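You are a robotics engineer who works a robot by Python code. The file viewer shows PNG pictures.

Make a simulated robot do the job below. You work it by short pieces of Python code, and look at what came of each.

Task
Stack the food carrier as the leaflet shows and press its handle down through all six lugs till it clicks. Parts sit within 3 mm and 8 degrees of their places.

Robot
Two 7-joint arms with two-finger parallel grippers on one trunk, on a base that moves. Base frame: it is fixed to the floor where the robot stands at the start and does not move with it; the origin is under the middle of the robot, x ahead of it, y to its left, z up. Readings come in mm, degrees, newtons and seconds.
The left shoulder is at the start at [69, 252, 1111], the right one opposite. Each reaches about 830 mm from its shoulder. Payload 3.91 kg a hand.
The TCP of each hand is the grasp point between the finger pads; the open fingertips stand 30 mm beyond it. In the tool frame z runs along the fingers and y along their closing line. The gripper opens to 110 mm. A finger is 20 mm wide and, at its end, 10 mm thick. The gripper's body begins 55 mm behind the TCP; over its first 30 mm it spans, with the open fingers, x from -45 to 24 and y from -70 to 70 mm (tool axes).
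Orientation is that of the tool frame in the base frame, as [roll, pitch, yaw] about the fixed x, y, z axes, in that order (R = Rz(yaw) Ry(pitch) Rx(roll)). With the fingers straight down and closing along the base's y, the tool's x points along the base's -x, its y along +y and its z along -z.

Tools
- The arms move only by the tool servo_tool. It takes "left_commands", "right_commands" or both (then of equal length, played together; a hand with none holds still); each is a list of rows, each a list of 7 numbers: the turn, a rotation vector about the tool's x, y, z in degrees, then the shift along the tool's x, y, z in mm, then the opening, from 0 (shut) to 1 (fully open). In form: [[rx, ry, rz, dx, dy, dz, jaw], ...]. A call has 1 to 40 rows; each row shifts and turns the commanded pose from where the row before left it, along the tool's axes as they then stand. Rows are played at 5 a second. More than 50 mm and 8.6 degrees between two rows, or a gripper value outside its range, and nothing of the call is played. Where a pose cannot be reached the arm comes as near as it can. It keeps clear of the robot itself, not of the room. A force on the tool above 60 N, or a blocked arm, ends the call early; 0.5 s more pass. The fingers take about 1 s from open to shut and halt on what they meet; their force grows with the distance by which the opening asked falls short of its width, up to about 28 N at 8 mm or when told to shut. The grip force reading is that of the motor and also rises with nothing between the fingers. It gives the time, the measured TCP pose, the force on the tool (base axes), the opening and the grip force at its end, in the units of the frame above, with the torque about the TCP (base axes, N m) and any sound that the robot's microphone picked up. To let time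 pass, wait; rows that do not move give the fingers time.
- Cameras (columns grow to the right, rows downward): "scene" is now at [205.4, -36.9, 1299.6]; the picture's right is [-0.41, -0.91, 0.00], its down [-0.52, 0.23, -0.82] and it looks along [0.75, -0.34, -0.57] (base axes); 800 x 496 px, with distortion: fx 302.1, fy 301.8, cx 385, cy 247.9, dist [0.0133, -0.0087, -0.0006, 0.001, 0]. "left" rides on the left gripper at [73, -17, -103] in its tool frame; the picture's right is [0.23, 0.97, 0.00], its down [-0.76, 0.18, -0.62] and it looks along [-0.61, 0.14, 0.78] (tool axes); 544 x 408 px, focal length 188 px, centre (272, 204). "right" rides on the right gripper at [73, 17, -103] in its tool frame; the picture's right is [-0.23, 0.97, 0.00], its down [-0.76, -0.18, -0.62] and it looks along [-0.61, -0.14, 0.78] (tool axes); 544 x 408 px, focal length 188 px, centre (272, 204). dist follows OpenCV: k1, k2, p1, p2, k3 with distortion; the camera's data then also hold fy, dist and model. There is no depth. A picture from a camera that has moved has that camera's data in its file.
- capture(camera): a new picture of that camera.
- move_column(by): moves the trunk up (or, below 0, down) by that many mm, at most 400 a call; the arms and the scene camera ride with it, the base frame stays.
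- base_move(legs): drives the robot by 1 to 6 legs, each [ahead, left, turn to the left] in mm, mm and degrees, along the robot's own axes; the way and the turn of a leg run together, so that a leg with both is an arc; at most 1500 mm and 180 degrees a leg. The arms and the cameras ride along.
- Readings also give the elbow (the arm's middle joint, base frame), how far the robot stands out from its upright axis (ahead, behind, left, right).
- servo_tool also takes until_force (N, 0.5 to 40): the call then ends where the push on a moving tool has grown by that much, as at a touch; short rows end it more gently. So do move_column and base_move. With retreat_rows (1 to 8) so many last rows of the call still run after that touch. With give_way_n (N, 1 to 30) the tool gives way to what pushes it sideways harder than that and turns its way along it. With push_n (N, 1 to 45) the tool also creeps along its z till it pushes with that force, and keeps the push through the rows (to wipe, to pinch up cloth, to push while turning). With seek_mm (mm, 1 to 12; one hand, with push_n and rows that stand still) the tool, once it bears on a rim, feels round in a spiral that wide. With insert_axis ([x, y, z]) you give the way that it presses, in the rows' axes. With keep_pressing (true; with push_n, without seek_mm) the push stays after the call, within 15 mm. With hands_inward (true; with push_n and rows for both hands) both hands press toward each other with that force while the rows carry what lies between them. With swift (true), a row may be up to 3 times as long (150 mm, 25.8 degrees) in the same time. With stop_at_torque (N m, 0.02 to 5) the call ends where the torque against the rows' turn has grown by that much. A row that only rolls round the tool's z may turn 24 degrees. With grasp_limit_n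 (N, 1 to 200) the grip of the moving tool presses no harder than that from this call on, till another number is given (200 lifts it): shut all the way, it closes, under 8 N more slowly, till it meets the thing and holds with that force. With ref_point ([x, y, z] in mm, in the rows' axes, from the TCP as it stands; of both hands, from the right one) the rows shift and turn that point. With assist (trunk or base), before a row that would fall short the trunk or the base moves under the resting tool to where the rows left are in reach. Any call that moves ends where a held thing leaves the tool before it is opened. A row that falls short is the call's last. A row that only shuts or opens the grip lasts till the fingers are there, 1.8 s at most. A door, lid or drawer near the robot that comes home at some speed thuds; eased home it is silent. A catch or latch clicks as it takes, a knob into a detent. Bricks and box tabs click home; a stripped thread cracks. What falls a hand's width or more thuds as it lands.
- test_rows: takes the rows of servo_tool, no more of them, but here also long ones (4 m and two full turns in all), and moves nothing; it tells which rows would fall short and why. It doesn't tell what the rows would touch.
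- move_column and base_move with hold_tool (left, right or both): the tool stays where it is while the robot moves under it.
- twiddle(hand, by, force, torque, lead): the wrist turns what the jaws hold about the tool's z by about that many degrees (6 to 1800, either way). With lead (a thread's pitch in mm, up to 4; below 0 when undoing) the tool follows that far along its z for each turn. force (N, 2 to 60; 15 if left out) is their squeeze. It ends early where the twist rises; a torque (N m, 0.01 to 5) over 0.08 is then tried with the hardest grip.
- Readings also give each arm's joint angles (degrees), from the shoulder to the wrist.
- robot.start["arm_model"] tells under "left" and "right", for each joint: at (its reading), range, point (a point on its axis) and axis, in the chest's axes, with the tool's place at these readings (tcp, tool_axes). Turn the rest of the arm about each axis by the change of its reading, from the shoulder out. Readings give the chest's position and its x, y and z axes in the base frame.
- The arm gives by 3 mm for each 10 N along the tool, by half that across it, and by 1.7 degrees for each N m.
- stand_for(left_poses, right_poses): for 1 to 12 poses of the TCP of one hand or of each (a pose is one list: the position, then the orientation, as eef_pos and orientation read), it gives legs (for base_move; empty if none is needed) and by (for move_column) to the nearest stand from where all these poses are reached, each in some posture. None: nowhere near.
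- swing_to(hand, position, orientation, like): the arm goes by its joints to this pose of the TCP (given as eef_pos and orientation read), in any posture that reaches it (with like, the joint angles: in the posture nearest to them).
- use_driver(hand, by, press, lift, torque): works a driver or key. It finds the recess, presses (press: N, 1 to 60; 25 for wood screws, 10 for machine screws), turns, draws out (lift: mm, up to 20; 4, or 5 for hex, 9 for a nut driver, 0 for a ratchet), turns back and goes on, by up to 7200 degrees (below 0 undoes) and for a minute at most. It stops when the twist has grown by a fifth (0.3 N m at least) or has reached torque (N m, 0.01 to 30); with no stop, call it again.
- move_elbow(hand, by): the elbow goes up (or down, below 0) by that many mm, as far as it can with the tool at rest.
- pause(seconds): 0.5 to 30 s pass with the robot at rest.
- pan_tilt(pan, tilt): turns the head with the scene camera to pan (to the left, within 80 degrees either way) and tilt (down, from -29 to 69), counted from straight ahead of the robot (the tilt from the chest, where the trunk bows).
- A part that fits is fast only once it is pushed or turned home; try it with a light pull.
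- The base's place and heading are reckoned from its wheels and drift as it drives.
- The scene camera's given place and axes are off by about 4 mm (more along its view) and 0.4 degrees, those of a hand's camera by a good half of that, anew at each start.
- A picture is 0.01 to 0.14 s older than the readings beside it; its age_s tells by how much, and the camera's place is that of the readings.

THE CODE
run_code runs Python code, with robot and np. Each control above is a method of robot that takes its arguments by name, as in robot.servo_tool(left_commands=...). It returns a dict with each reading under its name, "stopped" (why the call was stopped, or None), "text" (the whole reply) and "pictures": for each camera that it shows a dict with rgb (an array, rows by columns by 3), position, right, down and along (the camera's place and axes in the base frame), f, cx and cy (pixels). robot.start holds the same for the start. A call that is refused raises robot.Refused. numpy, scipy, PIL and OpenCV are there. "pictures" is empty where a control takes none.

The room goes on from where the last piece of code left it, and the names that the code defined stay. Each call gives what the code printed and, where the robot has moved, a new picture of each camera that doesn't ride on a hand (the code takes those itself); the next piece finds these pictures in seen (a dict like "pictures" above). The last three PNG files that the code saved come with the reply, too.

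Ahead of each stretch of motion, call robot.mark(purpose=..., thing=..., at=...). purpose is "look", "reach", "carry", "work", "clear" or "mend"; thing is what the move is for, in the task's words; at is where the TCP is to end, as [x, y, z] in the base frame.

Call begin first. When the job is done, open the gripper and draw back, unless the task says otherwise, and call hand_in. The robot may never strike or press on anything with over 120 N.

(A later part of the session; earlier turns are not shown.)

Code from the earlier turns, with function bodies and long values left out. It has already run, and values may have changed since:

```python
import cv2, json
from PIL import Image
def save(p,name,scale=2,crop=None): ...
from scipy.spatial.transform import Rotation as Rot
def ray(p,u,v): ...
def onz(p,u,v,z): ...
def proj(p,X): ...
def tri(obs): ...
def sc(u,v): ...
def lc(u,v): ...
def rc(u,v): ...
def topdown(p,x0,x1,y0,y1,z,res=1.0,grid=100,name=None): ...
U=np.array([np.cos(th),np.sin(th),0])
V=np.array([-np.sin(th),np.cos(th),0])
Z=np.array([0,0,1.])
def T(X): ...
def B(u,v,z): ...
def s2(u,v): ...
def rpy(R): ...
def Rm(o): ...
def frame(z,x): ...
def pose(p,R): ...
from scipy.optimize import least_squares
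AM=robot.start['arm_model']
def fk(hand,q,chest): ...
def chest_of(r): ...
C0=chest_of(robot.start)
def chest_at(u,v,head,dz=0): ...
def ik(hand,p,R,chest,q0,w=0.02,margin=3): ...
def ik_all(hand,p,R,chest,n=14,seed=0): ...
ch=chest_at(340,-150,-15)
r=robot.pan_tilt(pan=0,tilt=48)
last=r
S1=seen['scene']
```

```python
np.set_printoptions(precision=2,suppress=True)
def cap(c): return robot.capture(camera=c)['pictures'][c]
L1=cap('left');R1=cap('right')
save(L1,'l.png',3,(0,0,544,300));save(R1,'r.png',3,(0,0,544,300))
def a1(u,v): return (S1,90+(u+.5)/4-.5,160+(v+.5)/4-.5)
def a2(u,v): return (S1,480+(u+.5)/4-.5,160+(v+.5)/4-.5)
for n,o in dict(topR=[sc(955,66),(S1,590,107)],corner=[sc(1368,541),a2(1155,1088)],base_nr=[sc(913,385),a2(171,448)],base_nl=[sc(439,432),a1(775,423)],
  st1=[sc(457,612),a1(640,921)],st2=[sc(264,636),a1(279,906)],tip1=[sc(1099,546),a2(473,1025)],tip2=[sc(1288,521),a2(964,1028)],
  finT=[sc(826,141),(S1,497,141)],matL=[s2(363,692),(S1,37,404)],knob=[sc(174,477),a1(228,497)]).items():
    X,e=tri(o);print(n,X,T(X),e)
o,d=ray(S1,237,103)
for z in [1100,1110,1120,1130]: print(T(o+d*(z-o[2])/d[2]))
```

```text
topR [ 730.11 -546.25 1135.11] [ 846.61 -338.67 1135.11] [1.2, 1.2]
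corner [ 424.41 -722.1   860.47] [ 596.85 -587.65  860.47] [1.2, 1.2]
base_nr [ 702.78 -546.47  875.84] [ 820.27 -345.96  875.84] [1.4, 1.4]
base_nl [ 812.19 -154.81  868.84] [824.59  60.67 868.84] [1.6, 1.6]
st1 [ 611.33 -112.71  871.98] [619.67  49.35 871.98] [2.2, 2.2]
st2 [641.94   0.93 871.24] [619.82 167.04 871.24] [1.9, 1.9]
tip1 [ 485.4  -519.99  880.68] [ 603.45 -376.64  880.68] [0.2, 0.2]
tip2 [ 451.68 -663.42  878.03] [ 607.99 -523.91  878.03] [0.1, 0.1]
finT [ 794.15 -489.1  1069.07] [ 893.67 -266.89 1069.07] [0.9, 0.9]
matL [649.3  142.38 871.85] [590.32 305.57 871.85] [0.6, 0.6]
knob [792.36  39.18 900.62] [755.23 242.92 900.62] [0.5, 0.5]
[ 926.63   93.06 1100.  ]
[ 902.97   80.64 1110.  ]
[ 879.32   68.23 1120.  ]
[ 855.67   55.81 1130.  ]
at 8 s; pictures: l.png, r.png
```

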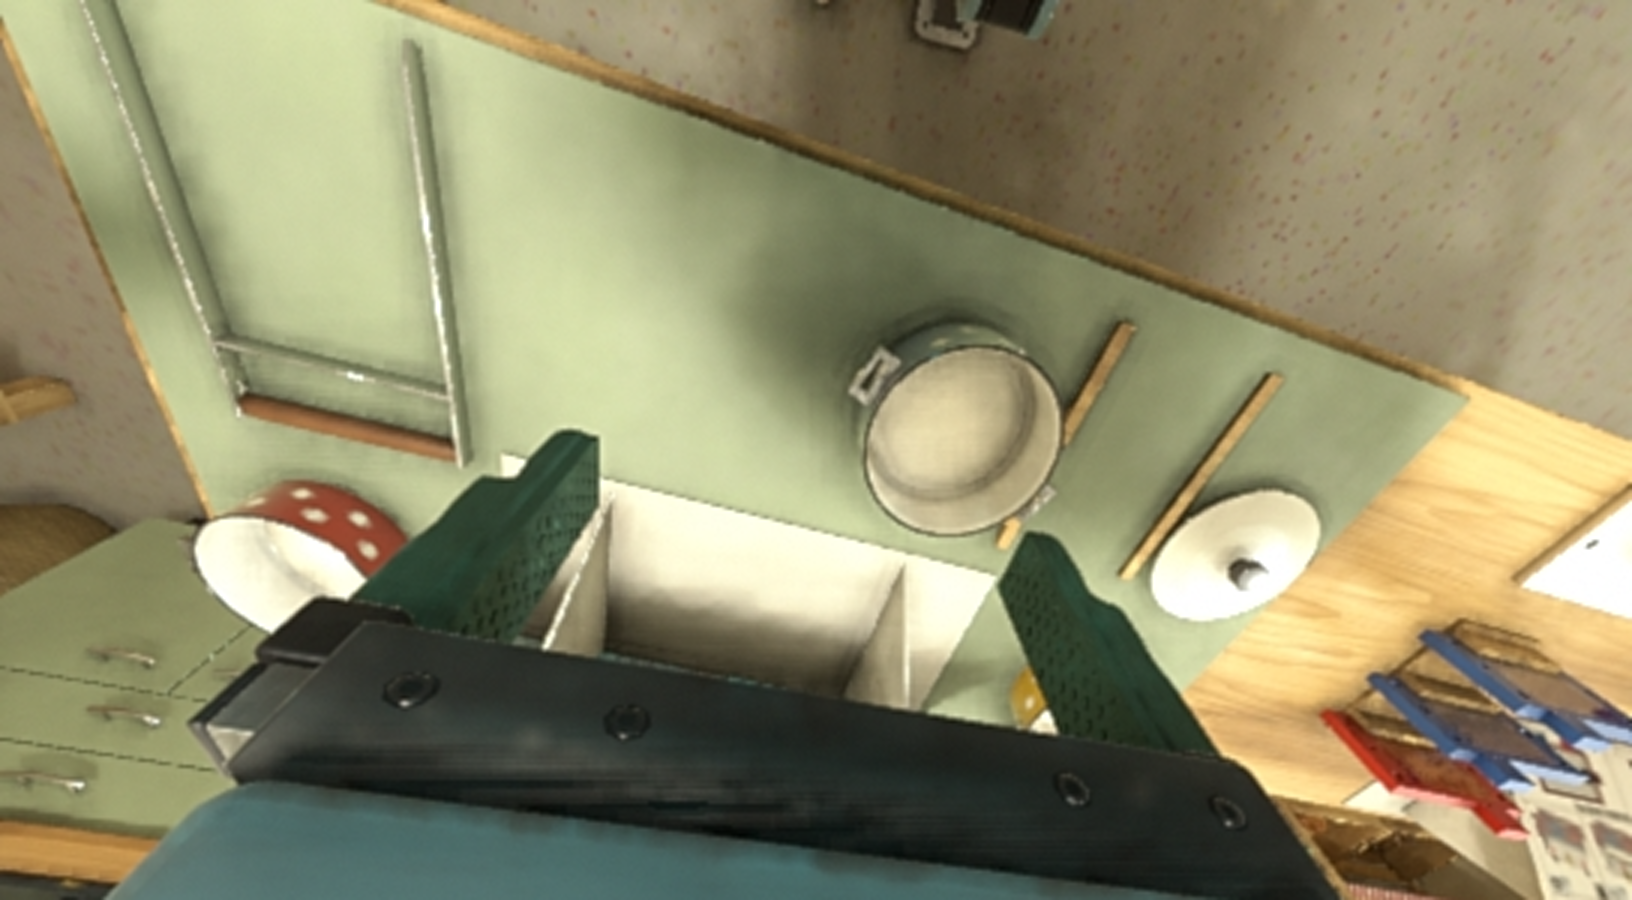

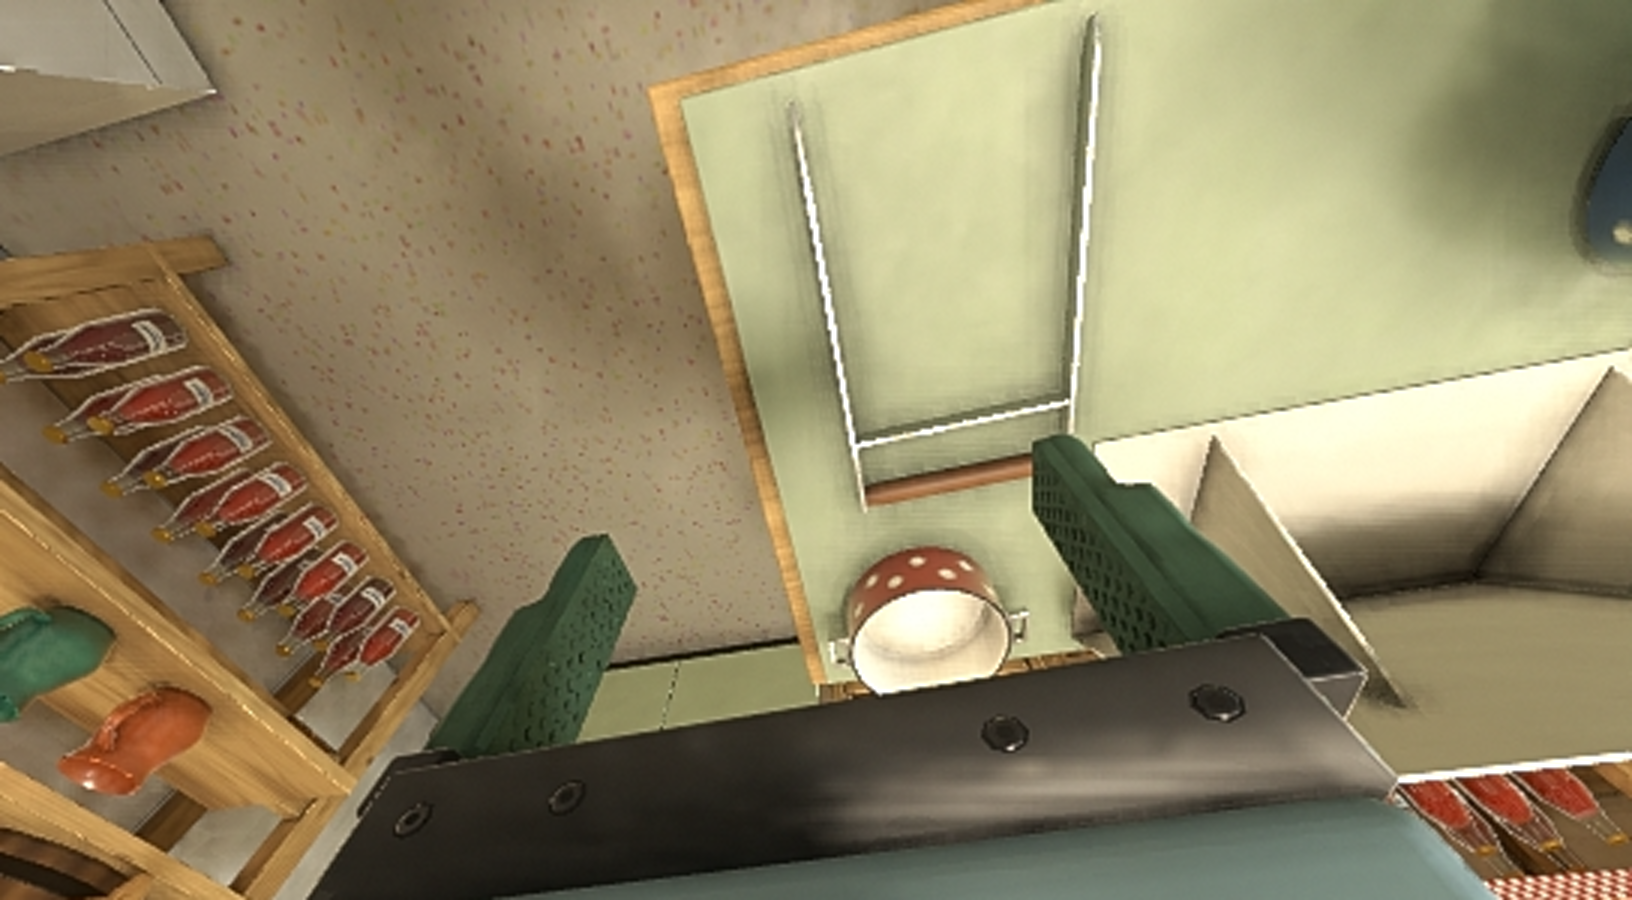

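```python
C1=chest_of(last)
qL=last['left_joint angles']
for dz in [0,110]:
  ch=(C1[0]+[0,0,dz],C1[1])
  for nm,x in [('far',U),('farR',U-V),('right',-V)]:
    for (u,v,z) in [(880,0,1190),(910,0,1180),(940,0,1170),(960,20,1150),(975,50,1130)]:
        q0=[147,11,-93,43,-72,110,{'far':30,'farR':-10,'right':-55}[nm]]
        q,e,a=ik('left',B(u,v,z),frame(-Z,x),ch,q0)
        print(dz,nm,u,v,z,q.round(0),round(e,1),round(a,1),T(fk('left',q,ch)[2][3]).round(0))
```

```text
0 far 880 0 1190 [147.  12. -92.  53. -69. 109.  42.] 0.0 0.0 [ 648.  170. 1268.]
0 far 910 0 1180 [146.   7. -94.  41. -72. 110.  34.] 0.0 0.0 [ 657.  138. 1259.]
0 far 940 0 1170 [143.  -7. -97.  11. -76. 111.  18.] 0.6 0.2 [ 660.   59. 1241.]
0 far 960 20 1150 [141.  -6. -97.  11. -77. 108.  15.] 4.2 1.4 [ 667.   68. 1229.]
0 far 975 50 1130 [139.  -3. -98.  11. -78. 106.  12.] 5.7 2.0 [ 673.   84. 1219.]
0 farR 880 0 1190 [147.  12. -92.  53. -70. 110.  -3.] 0.0 0.0 [ 649.  170. 1267.]
0 farR 910 0 1180 [145.   7. -93.  41. -72. 110. -11.] 0.0 0.0 [ 658.  138. 1258.]
0 farR 940 0 1170 [143.  -7. -97.  12. -76. 111. -27.] 0.5 0.2 [ 660.   59. 1241.]
0 farR 960 20 1150 [141.  -6. -97.  11. -77. 108. -30.] 4.1 1.4 [ 667.   68. 1229.]
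0 farR 975 50 1130 [139.  -3. -98.  11. -78. 106. -33.] 5.7 2.0 [ 673.   84. 1219.]
0 right 880 0 1190 [147.  12. -92.  53. -70. 110. -48.] 0.0 0.0 [ 649.  171. 1267.]
0 right 910 0 1180 [145.   7. -93.  41. -72. 110. -56.] 0.0 0.0 [ 658.  138. 1258.]
0 right 940 0 1170 [143.  -7. -97.  12. -76. 111. -72.] 0.5 0.2 [ 660.   59. 1241.]
0 right 960 20 1150 [141.  -6. -97.  11. -77. 108. -75.] 4.1 1.4 [ 667.   68. 1229.]
0 right 975 50 1130 [139.  -3. -98.  11. -78. 106. -78.] 5.7 2.0 [ 673.   84. 1219.]
110 far 880 0 1190 [139.  19. -95.  70. -73.  98.  49.] 0.0 0.0 [ 661.  211. 1329.]
110 far 910 0 1180 [137.  15. -96.  60. -74.  98.  43.] 0.0 0.0 [ 670.  187. 1320.]
110 far 940 0 1170 [135.   9. -97.  48. -76.  98.  36.] 0.0 0.0 [ 678.  155. 1310.]
110 far 960 20 1150 [133.   8. -98.  40. -77.  97.  30.] 0.0 0.0 [ 682.  147. 1297.]
110 far 975 50 1130 [131.   8. -98.  35. -78.  96.  24.] 0.0 0.0 [ 685.  149. 1284.]
110 farR 880 0 1190 [139.  19. -95.  70. -73.  98.   4.] 0.0 0.0 [ 661.  211. 1328.]
110 farR 910 0 1180 [137.  15. -95.  60. -75.  98.  -2.] 0.0 0.0 [ 670.  187. 1320.]
110 farR 940 0 1170 [135.   9. -96.  48. -76.  98.  -9.] 0.0 0.0 [ 678.  155. 1310.]
110 farR 960 20 1150 [133.   8. -97.  40. -77.  97. -15.] 0.0 0.0 [ 682.  148. 1296.]
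110 farR 975 50 1130 [131.   8. -98.  35. -78.  96. -21.] 0.0 0.0 [ 685.  149. 1284.]
110 right 880 0 1190 [139.  19. -95.  70. -73.  98. -41.] 0.0 0.0 [ 661.  211. 1328.]
110 right 910 0 1180 [137.  15. -95.  60. -75.  98. -47.] 0.0 0.0 [ 670.  187. 1320.]
110 right 940 0 1170 [135.   9. -96.  48. -76.  98. -54.] 0.0 0.0 [ 678.  155. 1310.]
110 right 960 20 1150 [133.   8. -97.  41. -77.  97. -60.] 0.0 0.0 [ 682.  148. 1296.]
110 right 975 50 1130 [131.   8. -98.  35. -78.  96. -66.] 0.0 0.0 [ 685.  149. 1284.]
at 8 s; pictures: none, as the robot has not moved
```

```python
from scipy.spatial.transform import Slerp
from scipy.ndimage import gaussian_filter1d
def cur(hand,r=None):
    r=r or last
    return np.array(r[hand+'_eef_pos'],float),Rm(r[hand+'_orientation'])
def path(start,wps,jaw0,step=38,ang=7.5,blend=40,n=None,ease=True):
    """start (p,R); wps [(p,R,jaw)] -> list of (p,R,jaw) poses, corners rounded"""
    P=[np.array(start[0],float)]+[np.array(w[0],float) for w in wps]
    Rs=[start[1]]+[w[1] for w in wps]; J=[jaw0]+[w[2] for w in wps]
    d=[max(np.linalg.norm(P[i+1]-P[i])/step,np.degrees(Rot.from_matrix(Rs[i].T@Rs[i+1]).magnitude())/ang,1e-3) for i in range(len(wps))]
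    s=np.r_[0,np.cumsum(d)]; sl=Slerp(s,Rot.from_matrix(np.array(Rs))); P=np.array(P)
    lin=lambda t: np.array([np.interp(t,s,P[:,k]) for k in range(3)])
    def pos(t):
        for i in range(1,len(P)-1):
            la=max(np.linalg.norm(P[i]-P[i-1]),1e-6); lb=max(np.linalg.norm(P[i+1]-P[i]),1e-6)
            ba=min(blend/la,.5)*d[i-1]; bb=min(blend/lb,.5)*d[i]
            if s[i]-ba<t<s[i]+bb:
                w=.5*(t-(s[i]-ba))/ba if t<s[i] else .5+.5*(t-s[i])/bb
                return (1-w)**2*lin(s[i]-ba)+2*w*(1-w)*P[i]+w*w*lin(s[i]+bb)
        return lin(t)
    if n is None: n=int(np.ceil(s[-1]+(1.5 if ease else 0)-1e-6))
    n=max(n,1)
    wt=np.ones(n)
    if ease and n>=4: wt[0]=.55; wt[-1]=.35; wt[-2]=.75
    ts=np.clip(np.cumsum(wt)/wt.sum()*s[-1],0,s[-1])
    return [(pos(t),sl([t]).as_matrix()[0],float(np.interp(t,s,J))) for t in ts]
def rows_of(start,poses):
    p,R=start; out=[]
    for p2,R2,j in poses:
        out.append([float(a) for a in np.r_[np.degrees(Rot.from_matrix(R.T@R2).as_rotvec()),R.T@(p2-p),j]]); p,R=p2,R2
    return out
JAW={'left':1.0,'right':1.0}
def brief(r,hands=('left','right')):
    for h in hands:
        print(h,'uvz',T(r[h+'_eef_pos']).round(1),'xyz',r[h+'_eef_pos'],r[h+'_orientation'],'F',r[h+'_force'],'M',r[h+'_torque'],'w',r[h+'_grip_width'],r[h+'_grasp_force'],'q',np.round(r[h+'_joint angles']),'elb',T(r[h+'_elbow']).round())
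    keys=('time','left_','right_','trunk','robot x','stands','chest','head pan')
    print('t',r['time'],'stopped',r['stopped'],'|',' / '.join(l for l in r['text'].split('\n') if not l.startswith(keys)))
def plan(left=None,right=None,**kw):
    d={h:w for h,w in (('left',left),('right',right)) if w}
    n=kw.pop('n',None) or max(len(path(cur(h),w,JAW[h],**kw)) for h,w in d.items())
    return {h+'_commands':rows_of(cur(h),path(cur(h),w,JAW[h],n=n,**kw)) for h,w in d.items()}
def test(c):
    r=robot.test_rows(**c); print(len(list(c.values())[0]),'rows:',r['text']); return r
def play(c,**kw):
    global last
    last=robot.servo_tool(**c,**kw)
    for k,v in c.items(): JAW[k.split('_')[0]]=v[-1][6]
    brief(last,[k.split('_')[0] for k in c]); return last
robot.mark(purpose='look',thing='leaflet',at=[float(a) for a in B(900,-30,1215)])
last=robot.move_column(by=110); brief(last); print(last['chest position'],last['chest axes'],last['stands out'])
Rfar=frame(-Z,U)
Rmid=frame(-Z,-V)
c=plan(left=[(B(790,-80,1265),Rmid,1),(B(900,-30,1215),Rfar,1)]);test(c)
```

```text
left uvz [ 665.1 -147.8 1286.5] xyz [604.2, -314.9, 1286.5] [-180.0, -0.1, 167.2] F [0.1, -0.5, 0.1] M [-0.04, 0.02, 0.02] w 110.1 0.1 q [121.   4. -66.  88. -72. 115. -88.] elb [ 633.  127. 1340.]
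right uvz [ 702.9 -540.5 1268. ] xyz [539.1, -704.0, 1268.0] [180.0, -0.1, 167.3] F [0.1, -0.3, 0.8] M [-0.02, 0.0, 0.03] w 110.2 0.0 q [  3. 126.  24. 100. 127. -92.  22.] elb [ 412. -647. 1430.]
t 10.0 stopped None | stops so far: 1
[261.4, -212.1, 1235.1] [[0.9448, -0.2153, -0.2468], [0.2222, 0.975, 0.0002], [0.2406, -0.055, 0.9691]] [438.0, 280.0, 321.0, 592.0]
26 rows: every row is in reach
at 10 s; pictures: scene
```

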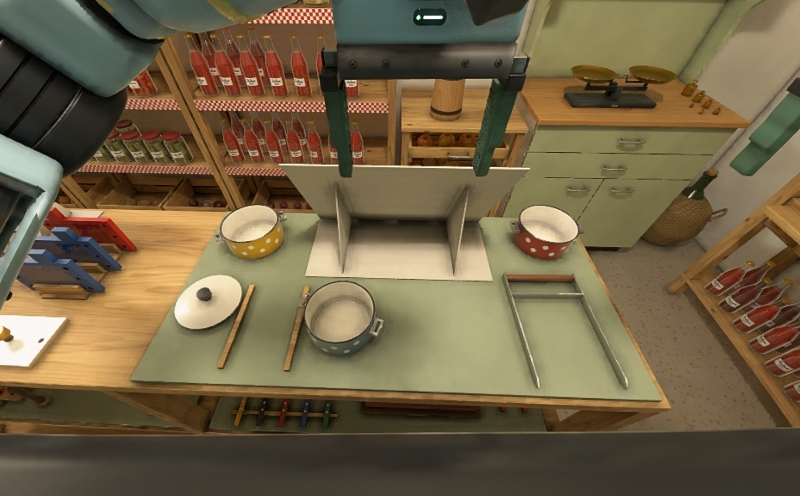

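```python
S2=seen['scene']
C2=chest_of(last)
for (u,v,z) in [(900,-30,1215),(920,-20,1200),(930,0,1190),(940,30,1150)]:
    q,e,a=ik('left',B(u,v,z),Rfar,C2,[120,10,-93,43,-72,100,30]);print(u,v,z,q.round(0),round(e,1),round(a,1),T(fk('left',q,C2)[2][3]).round(0))
tgt=B(915,-25,1205)
c=plan(left=[(B(800,-75,1260),Rmid,1),(tgt,Rfar,1)]);r=test(c)
if 'every row' in r['text']:
    robot.mark(purpose='look',thing='leaflet',at=tgt.tolist())
    play(c)
    LA=cap('left'); save(LA,'l.png',3,(0,0,544,300))
```

```text
900 -30 1215 [123.   2. -96.  37. -75. 102.  33.] 0.0 0.0 [ 635.  111. 1334.]
920 -20 1200 [121.  -3. -97.  24. -76. 102.  25.] 0.0 0.0 [ 637.   82. 1320.]
930 0 1190 [119.  -4. -98.  19. -77. 101.  20.] 0.0 0.0 [ 639.   77. 1312.]
940 30 1150 [116.   2. -98.  24. -78.  97.  20.] 0.0 0.0 [ 645.  109. 1294.]
26 rows: every row is in reach
left uvz [ 915.1  -24.3 1207.3] xyz [877.6, -260.3, 1207.3] [-179.9, -0.2, -15.0] F [0.2, 0.4, 0.1] M [-0.05, 0.0, 0.02] w 110.1 0.0 q [ 124.   -2. -106.   29.  -66.   99.   28.] elb [ 639.   88. 1336.]
t 15.8 stopped None | left joints allow a turn about the tool's z of: [200.0, -150.0] / stops so far: 1
at 16 s; pictures: scene, l.png
```

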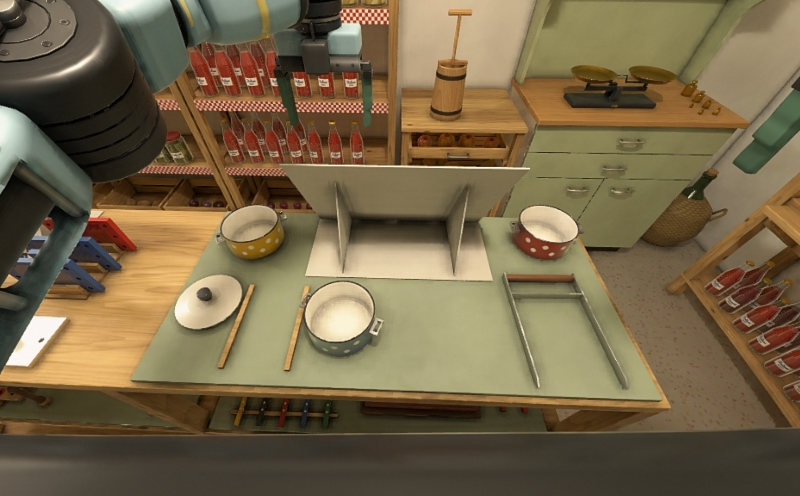

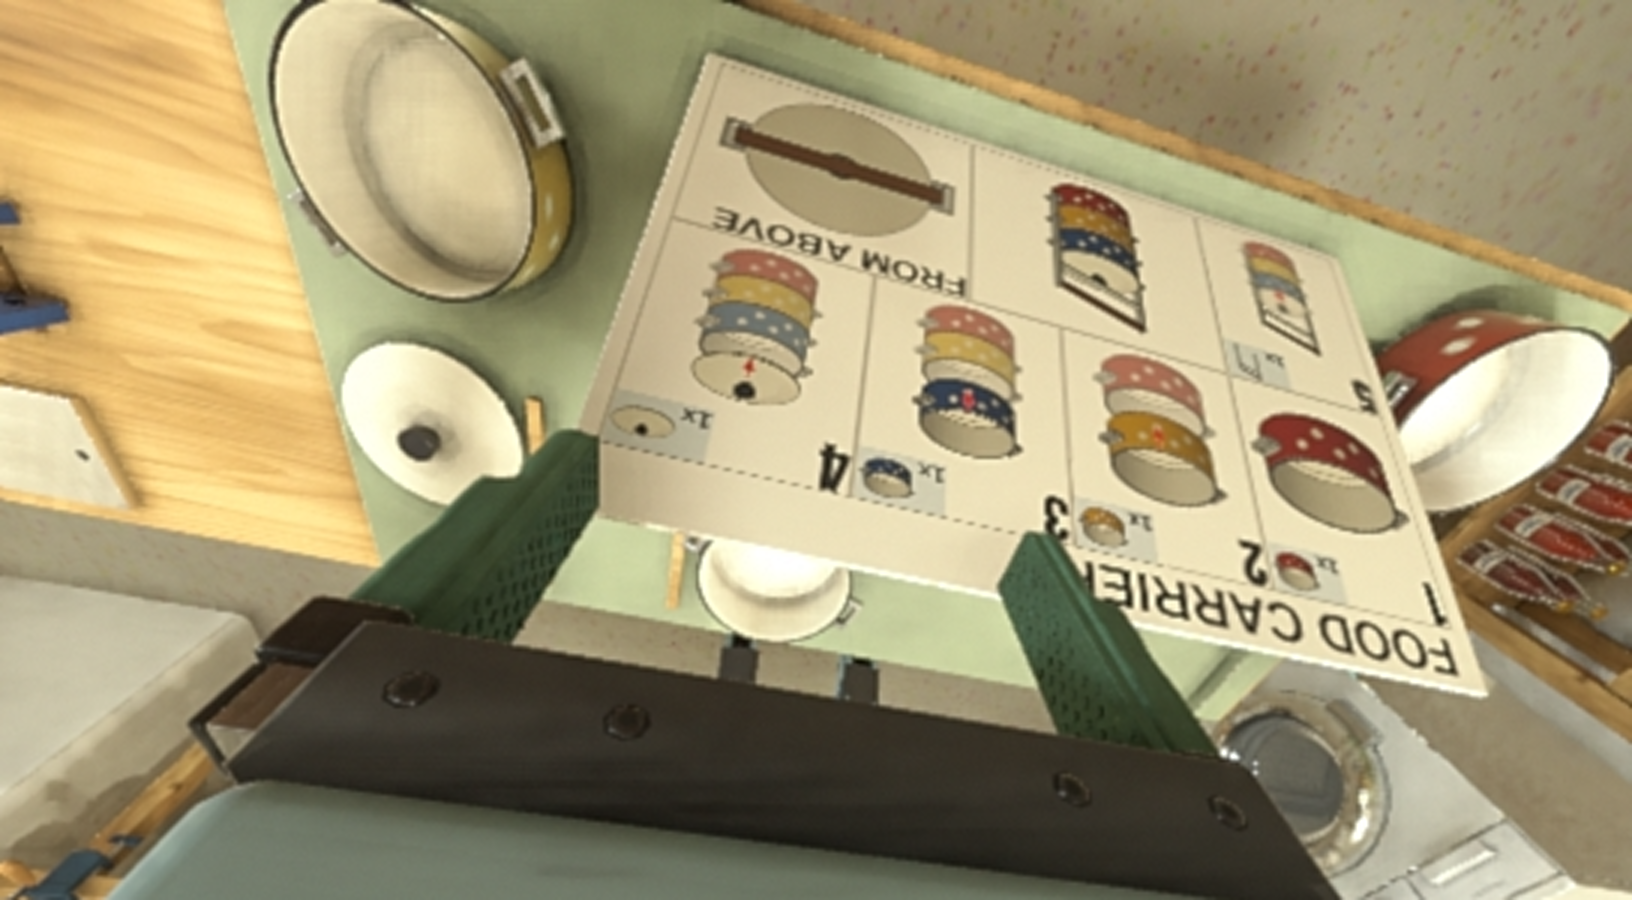

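```python
src=np.float32([[1487,696],[598,517],[707,53],[1338,258]])/3
src[1]=np.float32([556,510])/3
dst=np.float32([[0,0],[1400,0],[1400,1000],[0,1000]])+20
H=cv2.getPerspectiveTransform(src,dst)
# average a few stills to cut the grain
ims=[LA['rgb'].astype(float)]+[cap('left')['rgb'].astype(float) for i in range(4)]
LA['rgb']=np.mean(ims,0).round().astype(np.uint8)
Image.fromarray(cv2.warpPerspective(LA['rgb'],H,(1440,1040),flags=cv2.INTER_LANCZOS4)).save('leaf.png')
save(LA,'l.png',7,(75,0,215,115))
```

```text
at 16 s; pictures: leaf.png, l.png
```

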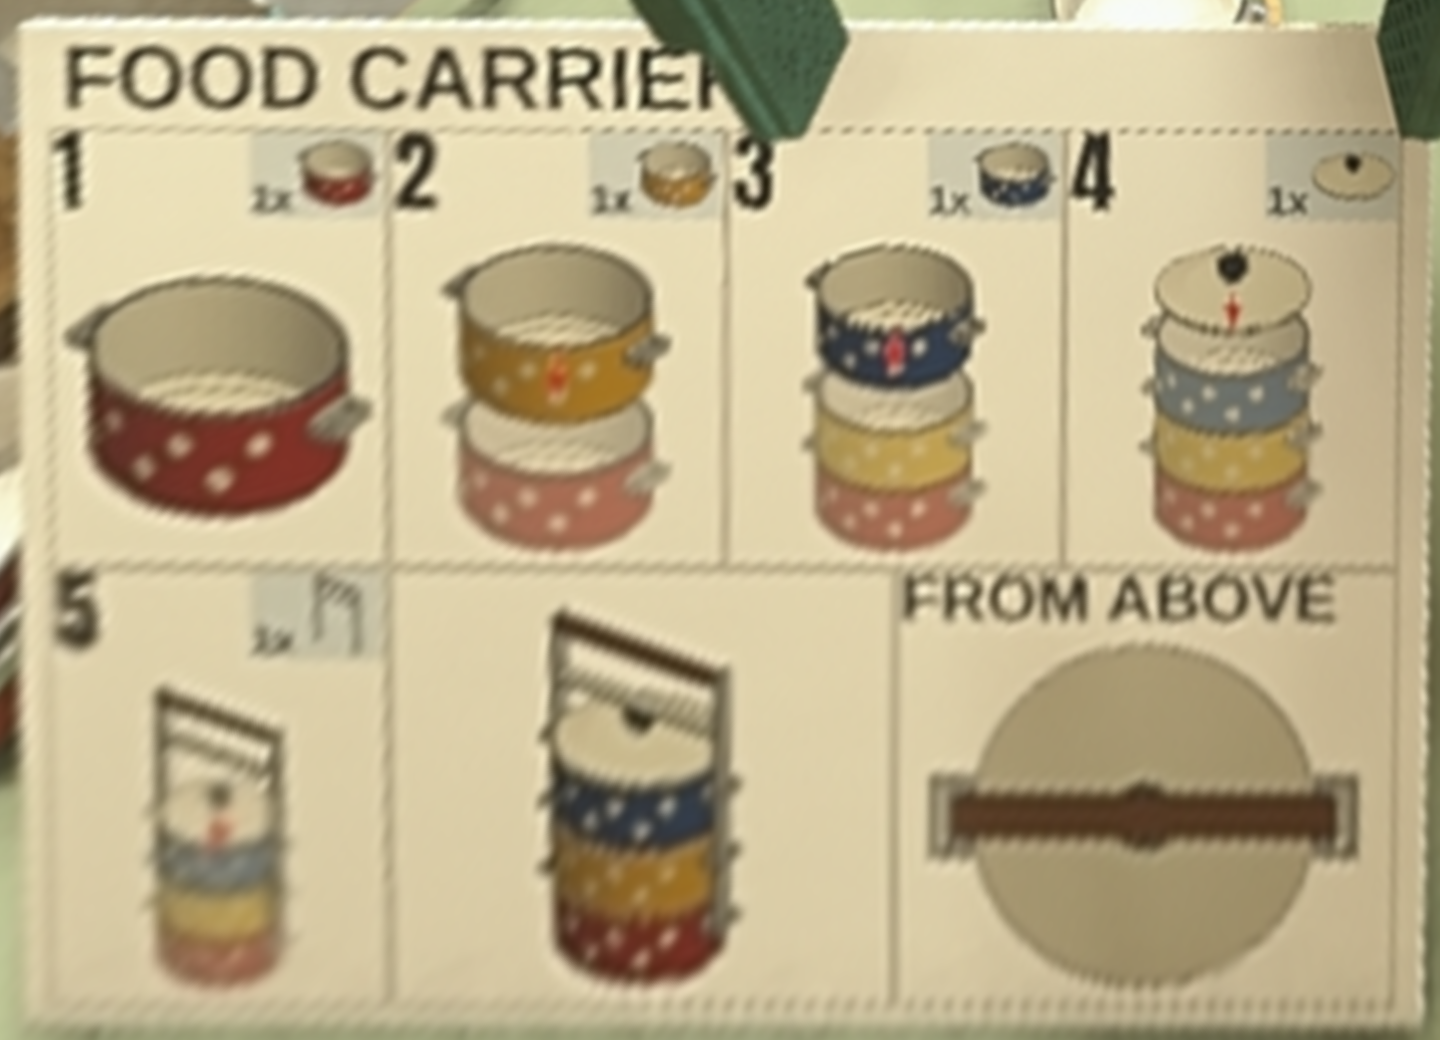

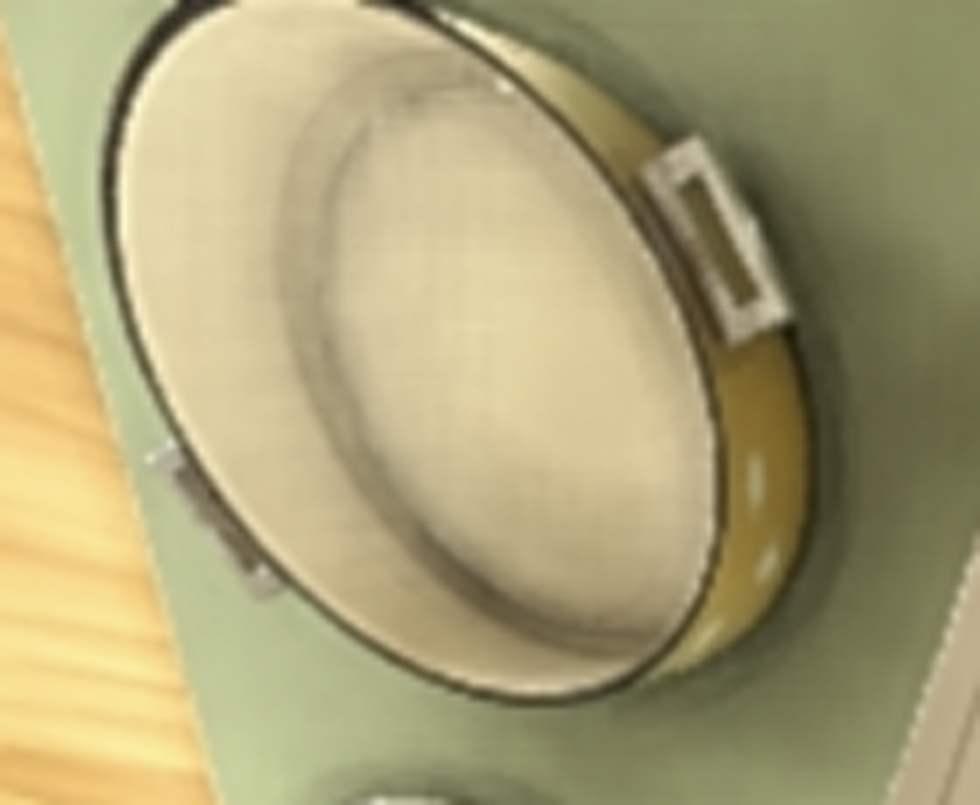

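```python
from scipy.ndimage import map_coordinates
def capavg(c,n=4):
    p=cap(c); p['rgb']=np.mean([p['rgb'].astype(float)]+[cap(c)['rgb'].astype(float) for i in range(n-1)],0).round().astype(np.uint8); return p
S3=capavg('scene');R2=capavg('right')
def circ(c,r,a,n=(0,0,1)):
    n=np.array(n,float);n/=np.linalg.norm(n);e1=U-n*(U@n);e1/=np.linalg.norm(e1);e2=np.cross(n,e1)
    a=np.radians(np.atleast_1d(a)); return np.array(c)+r*(np.cos(a)[:,None]*e1+np.sin(a)[:,None]*e2)
def ridge(p,c,r,w=4,angs=None,n=(0,0,1),thr=25):
    g=p['rgb'].astype(float).max(2); out=[]
    if angs is None: angs=np.arange(0,360,5.)
    for a in angs:
        q=proj(p,circ(c,r,[a-1,a,a+1],n)); t=q[2]-q[0]; t/=np.linalg.norm(t); nn=np.array([t[1],-t[0]])
        s=np.arange(-w-2,w+2.01,.1); xy=q[1]+s[:,None]*nn
        if xy.min()<1 or xy[:,0].max()>g.shape[1]-2 or xy[:,1].max()>g.shape[0]-2: continue
        pr=np.mean([map_coordinates(g,[xy[:,1]+k*t[1],xy[:,0]+k*t[0]],order=1) for k in (-1,-.5,0,.5,1)],0)
        pr=gaussian_filter1d(pr,4); d=(pr[:-36]+pr[36:])/2-pr[18:-18]; d2=np.minimum(pr[:-36],pr[36:])-pr[18:-18]
        i=np.argmax(d+d2)
        if 0<i<len(d)-1 and d[i]>thr and d2[i]>4: out.append(xy[i+18])
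    return np.array(out).reshape(-1,2)
def onplane(p,uv,c,n=(0,0,1)):
    n=np.array(n,float); o=np.array(p['position']); D=np.array([ray(p,*a)[1] for a in uv]); return o+D*(((np.array(c)-o)@n)/(D@n))[:,None]
def fitcirc(p,c,r,fixr=False,ws=(6,3,2),angs=None):
    c=np.array(c,float)
    for w in ws:
        uv=ridge(p,c,r,w,angs); X=onplane(p,uv,c)
        f=lambda x: np.linalg.norm(X[:,:2]-x[:2],axis=1)-(r if fixr else x[2])
        s=least_squares(f,[c[0],c[1],r],loss='cauchy',f_scale=.7); c[:2]=s.x[:2]; r=r if fixr else s.x[2]
    return c,r,len(uv),float(np.median(np.abs(f(s.x))))
def show(p,name,pts=None,scale=6,crop=None,lines=None,col=(255,0,255)):
    if crop is None:
        q=proj(p,pts); crop=[int(max(q[:,0].min()-20,0)),int(max(q[:,1].min()-20,0)),int(min(q[:,0].max()+20,p['rgb'].shape[1])),int(min(q[:,1].max()+20,p['rgb'].shape[0]))]
    im=cv2.resize(p['rgb'][crop[1]:crop[3],crop[0]:crop[2]],None,fx=scale,fy=scale,interpolation=cv2.INTER_CUBIC)
    f=lambda X:((proj(p,X)-crop[:2]+.5)*scale-.5)
    if pts is not None:
        for a in f(pts): cv2.circle(im,(int(round(a[0])),int(round(a[1]))),1,col,-1)
    for l in (lines or []): cv2.polylines(im,[np.round(f(l)*8).astype(np.int32)],False,col,1,cv2.LINE_AA,3)
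    if name: Image.fromarray(im).save(name)
    return im
for nm,views in dict(blue=[('S1',S1,(324,311)),('S3',S3,(340,309)),('L1',L1,(321,147))],red=[('S1',S1,(592,200)),('S3',S3,(548,221)),('R1',R1,(310,214))],yellow=[('S1',S1,(214,200)),('S3',S3,(250,220)),('LA',LA,(137,52))]).items():
    for vn,p,uv in views:
        c,r,n,e=fitcirc(p,onz(p,*uv,922),63); o=np.array(p['position'])
        print(nm,vn,T(c),round(r,2),n,round(e,2),'cam',T(o),'r/h',round(r/(o[2]-922),5))
```

```text
blue S1 [711.74 -37.84 922.  ] 63.92 68 0.13 cam [ 502.29 -129.72 1279.4 ] r/h 0.17885
blue S3 [712.35 -37.11 922.  ] 64.31 69 0.17 cam [ 428.74 -132.24 1409.9 ] r/h 0.13181
blue L1 [709.8  -35.86 922.  ] 64.89 67 0.21 cam [ 592.06 -167.26 1280.9 ] r/h 0.18081
red S1 [ 960.59 -493.7   922.  ] 65.12 69 0.4 cam [ 502.29 -129.72 1279.4 ] r/h 0.1822
red S3 [ 961.01 -493.1   922.  ] 65.55 65 0.6 cam [ 428.74 -132.24 1409.9 ] r/h 0.13436
red R1 [ 949.7  -496.41  922.  ] 64.5 51 0.23 cam [ 627.32 -526.79 1262.7 ] r/h 0.18932
yellow S1 [935.26 205.09 922.  ] 64.11 52 0.28 cam [ 502.29 -129.72 1279.4 ] r/h 0.17939
yellow S3 [936.66 206.28 922.  ] 64.55 57 0.36 cam [ 428.74 -132.24 1409.9 ] r/h 0.13229
yellow LA [937.11 205.99 922.  ] 64.29 56 0.14 cam [ 986.9    -7.63 1310.3 ] r/h 0.16556
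at 16 s; pictures: none, as the robot has not moved
```

```python
CAL={'scene':np.zeros(6),'left':np.zeros(6),'right':np.zeros(6)}
def camname(p): return p.get('cam')
for p in (S1,S2,S3): p['cam']='scene'
for p in (L1,LA): p['cam']='left'
for p in (R1,R2): p['cam']='right'
def cap(c):
    r=robot.capture(camera=c); p=r['pictures'][c]; p['cam']=c; return p
def cc(p,cal=None):
    x=(cal or CAL)[p['cam']]; A=np.stack([p['right'],p['down'],p['along']],1)
    u_,_,vt=np.linalg.svd(A); A=u_@vt
    A2=A@Rot.from_rotvec(np.radians(x[3:])).as_matrix(); q=dict(p)
    q['position']=np.array(p['position'])+A@x[:3]; q['right'],q['down'],q['along']=A2.T; return q
def rays(p,uv):
    uv=np.array(uv,float).reshape(-1,2)
    if 'dist' in p:
        K=np.array([[p['f'],0,p['cx']],[0,p.get('fy',p['f']),p['cy']],[0,0,1]]); xy=cv2.undistortPoints(uv[:,None],K,np.array(p['dist'],float))[:,0]
    else: xy=(uv-[p['cx'],p['cy']])/p['f']
    return xy[:,:1]*p['right']+xy[:,1:]*p['down']+p['along']
def onplane(p,uv,c,n=(0,0,1)):
    n=np.array(n,float); o=np.array(p['position']); D=rays(p,uv); return o+D*(((np.array(c)-o)@n)/(D@n))[:,None]
def cres(p,uv,c,r,n=(0,0,1)):
    X=onplane(p,uv,c,n); d=X-c; e=d/np.linalg.norm(d,axis=1)[:,None]; Y=c+r*e; t=np.cross(n,e)
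    q=proj(p,Y); tt=proj(p,Y+t)-q; tt/=np.linalg.norm(tt,axis=1)[:,None]
    return (uv-q)[:,0]*tt[:,1]-(uv-q)[:,1]*tt[:,0]
POT={'blue':B(711,-37,922),'red':B(955,-495,922),'yellow':B(936,206,922)}
OBS=[]
def addrim(nm,p,c0,angs=None):
    c,r,n,e=fitcirc(cc(p),c0,64.3,angs=angs); OBS.append((nm,p,ridge(cc(p),c,r,1.5,angs))); return c,r,n,e
for nm,ps in dict(blue=[S1,S3,L1,LA],red=[S1,S3,R1,R2,L1,LA],yellow=[S1,S3,LA]).items():
    for p in ps:
        c,r,n,e=addrim(nm,p,POT[nm]); print(nm,p['cam'],T(c),round(r,1),n,round(e,2))
        if n<20 or e>.9 or abs(r-64.5)>2: OBS.pop(); print('  dropped')
def bundle(extra=None,show_=True):
    global RIMZ,RIMR
    names=sorted({o[0] for o in OBS}); cams=list(CAL)
    x0=np.r_[np.concatenate([CAL[c] for c in cams]),922,64.3,np.concatenate([POT[n][:2] for n in names])]
    def un(x): return {c:x[6*i:6*i+6] for i,c in enumerate(cams)},x[18],x[19],{n:np.r_[x[20+2*i:22+2*i],x[18]] for i,n in enumerate(names)}
    def f(x):
        cal,z,r,pc=un(x); res=[]
        for nm,p,uv in OBS:
            e=cres(cc(p,cal),uv,pc[nm],r)/.25; res.append(np.sign(e)*np.sqrt(np.log1p(e*e))*np.sqrt(8/len(uv)))
        for c in cams:
            k=1 if c=='scene' else .6; res.append(cal[c]/(k*np.array([2.5,2.5,4,.3,.3,.3])))
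        if extra: res.append(extra(cal,z,r,pc))
        return np.concatenate(res)
    s=least_squares(f,x0); cal,RIMZ,RIMR,pc=un(s.x); CAL.update(cal); POT.update(pc)
    sd=np.sqrt(np.diag(np.linalg.inv(s.jac.T@s.jac)))
    print(cal,'z',RIMZ,'r',RIMR,{n:T(c) for n,c in pc.items()},'sd',sd[18:])
    print([(nm,p['cam'],round(float(np.median(np.abs(cres(cc(p),uv,pc[nm],RIMR)))),2)) for nm,p,uv in OBS])
bundle()
```

```text
blue scene [711.74 -37.85 922.  ] 63.9 68 0.13
blue scene [712.35 -37.13 922.  ] 64.3 69 0.19
blue left [709.8  -35.83 922.  ] 64.9 67 0.22
blue left [709.75 -35.66 922.  ] 65.4 37 0.27
red scene [ 960.61 -493.75  922.  ] 65.1 69 0.36
red scene [ 961.11 -493.14  922.  ] 65.5 66 0.6
red right [ 949.75 -496.41  922.  ] 64.5 51 0.27
red right [ 950.62 -496.09  922.  ] 65.1 60 0.56
red left [ 954.66 -494.63  922.  ] 67.9 36 0.26
  dropped
red left [ 951.61 -498.88  922.  ] 66.9 42 0.41
  dropped
yellow scene [935.31 205.13 922.  ] 64.1 53 0.34
yellow scene [936.68 206.21 922.  ] 64.5 58 0.33
yellow left [937.11 205.97 922.  ] 64.3 56 0.15
{'scene': array([-1.34,  0.69, -4.27, -0.3 ,  0.17,  0.55]), 'left': array([ 0.65, -0.06,  0.77,  0.16, -0.05, -0.14]), 'right': array([ 0.77,  0.4 ,  0.85, -0.04,  0.02, -0.04])} z 920.2423252379525 r 64.74682330269856 {'blue': array([709.25, -35.91, 920.24]), 'red': array([ 952.31, -495.34,  920.24]), 'yellow': array([937.27, 207.04, 920.24])} sd [1.69 0.19 0.43 0.35 1.46 1.35 0.85 0.97]
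[('blue', 'scene', 0.13), ('blue', 'scene', 0.13), ('blue', 'left', 0.14), ('blue', 'left', 0.21), ('red', 'scene', 0.14), ('red', 'scene', 0.18), ('red', 'right', 0.12), ('red', 'right', 0.15), ('yellow', 'scene', 0.15), ('yellow', 'scene', 0.14), ('yellow', 'left', 0.12)]
at 16 s; pictures: none, as the robot has not moved
```

```python
def tview(p,c,half=(100,100),res=.4,grid=None,ang=0):
    """top view in table axes (up = +u turned by ang, left = +v) round point c"""
    a=np.radians(ang); e1=np.cos(a)*U+np.sin(a)*V; e2=np.cross(Z,e1)
    us=np.arange(half[0],-half[0]-1e-6,-res); vs=np.arange(half[1],-half[1]-1e-6,-res)
    A,Bv=np.meshgrid(us,vs,indexing='ij'); pts=np.array(c)+A.reshape(-1,1)*e1+Bv.reshape(-1,1)*e2
    uv=proj(cc(p),pts).astype(np.float32)
    im=np.ascontiguousarray(cv2.remap(p['rgb'],uv[:,0].reshape(A.shape),uv[:,1].reshape(A.shape),cv2.INTER_CUBIC))
    if grid:
        ov=im.copy()
        for k in np.arange(-(half[0]//grid)*grid,half[0]+1,grid): r=int(round((half[0]-k)/res)); cv2.line(ov,(0,r),(im.shape[1],r),(255,0,255) if k==0 else (0,255,255),1)
        for k in np.arange(-(half[1]//grid)*grid,half[1]+1,grid): r=int(round((half[1]-k)/res)); cv2.line(ov,(r,0),(r,im.shape[0]),(255,0,255) if k==0 else (0,255,255),1)
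        im=cv2.addWeighted(im,.7,ov,.3,0)
    return im
def mosaic(rows,name): Image.fromarray(np.vstack([np.hstack(r) for r in rows])).save(name)
dz=np.array([0,0,-10.])
mosaic([[tview(p,POT[n]+dz,grid=20) for p in ps] for n,ps in dict(blue=[S1,S3,L1],red=[S1,R1,R2],yellow=[S1,S3,LA]).items()],'t.png')
```

```text
at 16 s; pictures: t.png
```

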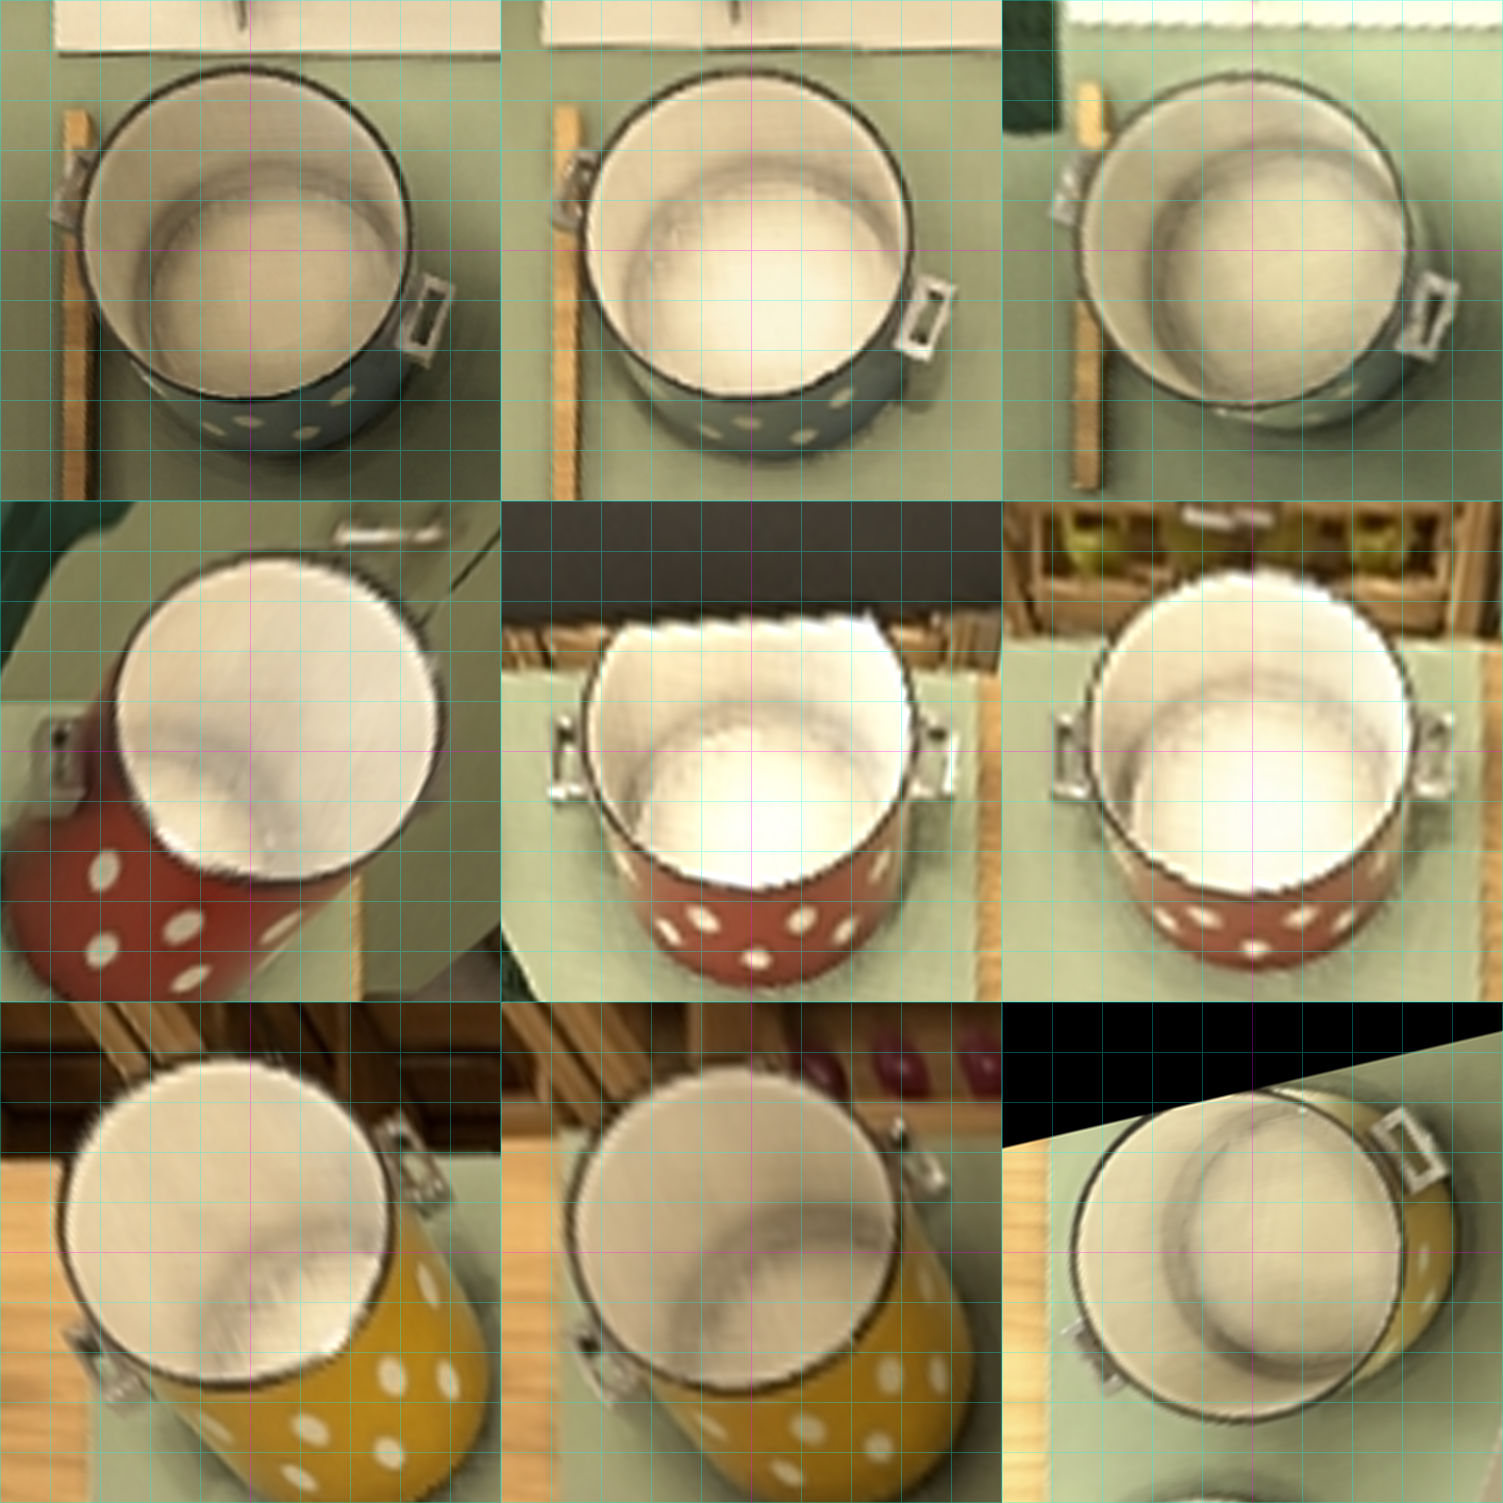

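```python
def tric(obs): 
    X,e=tri([(cc(p),u,v) for p,u,v in obs]); return T(X).round(1),e
l3=lambda u,v:(L1,(u+.5)/3-.5,(v+.5)/3-.5)
r3=lambda u,v:(R1,(u+.5)/3-.5,(v+.5)/3-.5)
la3=lambda u,v:(LA,(u+.5)/3-.5,(v+.5)/3-.5)
print('mat corner R',tric([a2(1155,1088),r3(681,98)]))
print('stand NR',tric([a2(171,448),r3(1092,442),l3(503,454)]))
print('stand NL',tric([a1(775,423),l3(996,576)]))
print('mat L',tric([(S1,37,404),l3(1470,396)]))
print('knob',tric([a1(228,500),l3(1250,573),la3(416,442)]))
print('leaf TR',tric([(S1,590,107),la3(1487,696),(S3,529.5,169)]))
print('leaf BL',tric([a1(862,150),la3(707,53)]))
for n,o in dict(tipL=[a2(473,1025),r3(1094,17),l3(411,42)],tipR=[a2(964,1028),r3(792,103)],cbL=[a2(281,508),r3(1074,402),l3(449,398)],cbR=[a2(652,514),r3(857,445),l3(218,341)],topL=[a2(235,408),l3(460,466)],topR=[a2(585,410),r3(865,510),l3(239,414)]).items(): print(n,tric(o))
mosaic([[tview(p,B(725,-450,882),(150,100),.4,grid=20) for p in (S1,R1,L1)]],'t.png')
mosaic([[tview(p,B(755,245,870),(100,100),.4,grid=20) for p in (S1,L1,LA)]],'t2.png')
```

```text
mat corner R (array([ 587.8, -592. ,  856.4]), [0.0, 0.0])
stand NR (array([ 826.3, -357.2,  857.9]), [0.1, 1.2, 1.3])
stand NL (array([829.4,  65.3, 858.3]), [0.6, 0.6])
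mat L (array([592.5, 325.8, 859.2]), [0.4, 0.4])
knob (array([756.2, 252.7, 890.5]), [3.2, 3.6, 0.6])
leaf TR (array([ 868.1, -359. , 1122.9]), [0.6, 2.3, 2.6])
leaf BL (array([1022.9,   65.6,  856.7]), [0.1, 0.1])
tipL (array([ 599.4, -383.6,  867.8]), [0.5, 0.1, 0.5])
tipR (array([ 601.8, -534.1,  866.1]), [0.2, 0.2])
cbL (array([ 782.8, -381.5,  878.7]), [1.4, 1.1, 0.4])
cbR (array([ 786. , -528.4,  875. ]), [1.5, 1.1, 0.8])
topL (array([ 841.6, -385.8,  867.6]), [0.2, 0.2])
topR (array([ 838. , -529.7,  875.4]), [0.8, 0.9, 1.2])
at 16 s; pictures: t.png, t2.png
```

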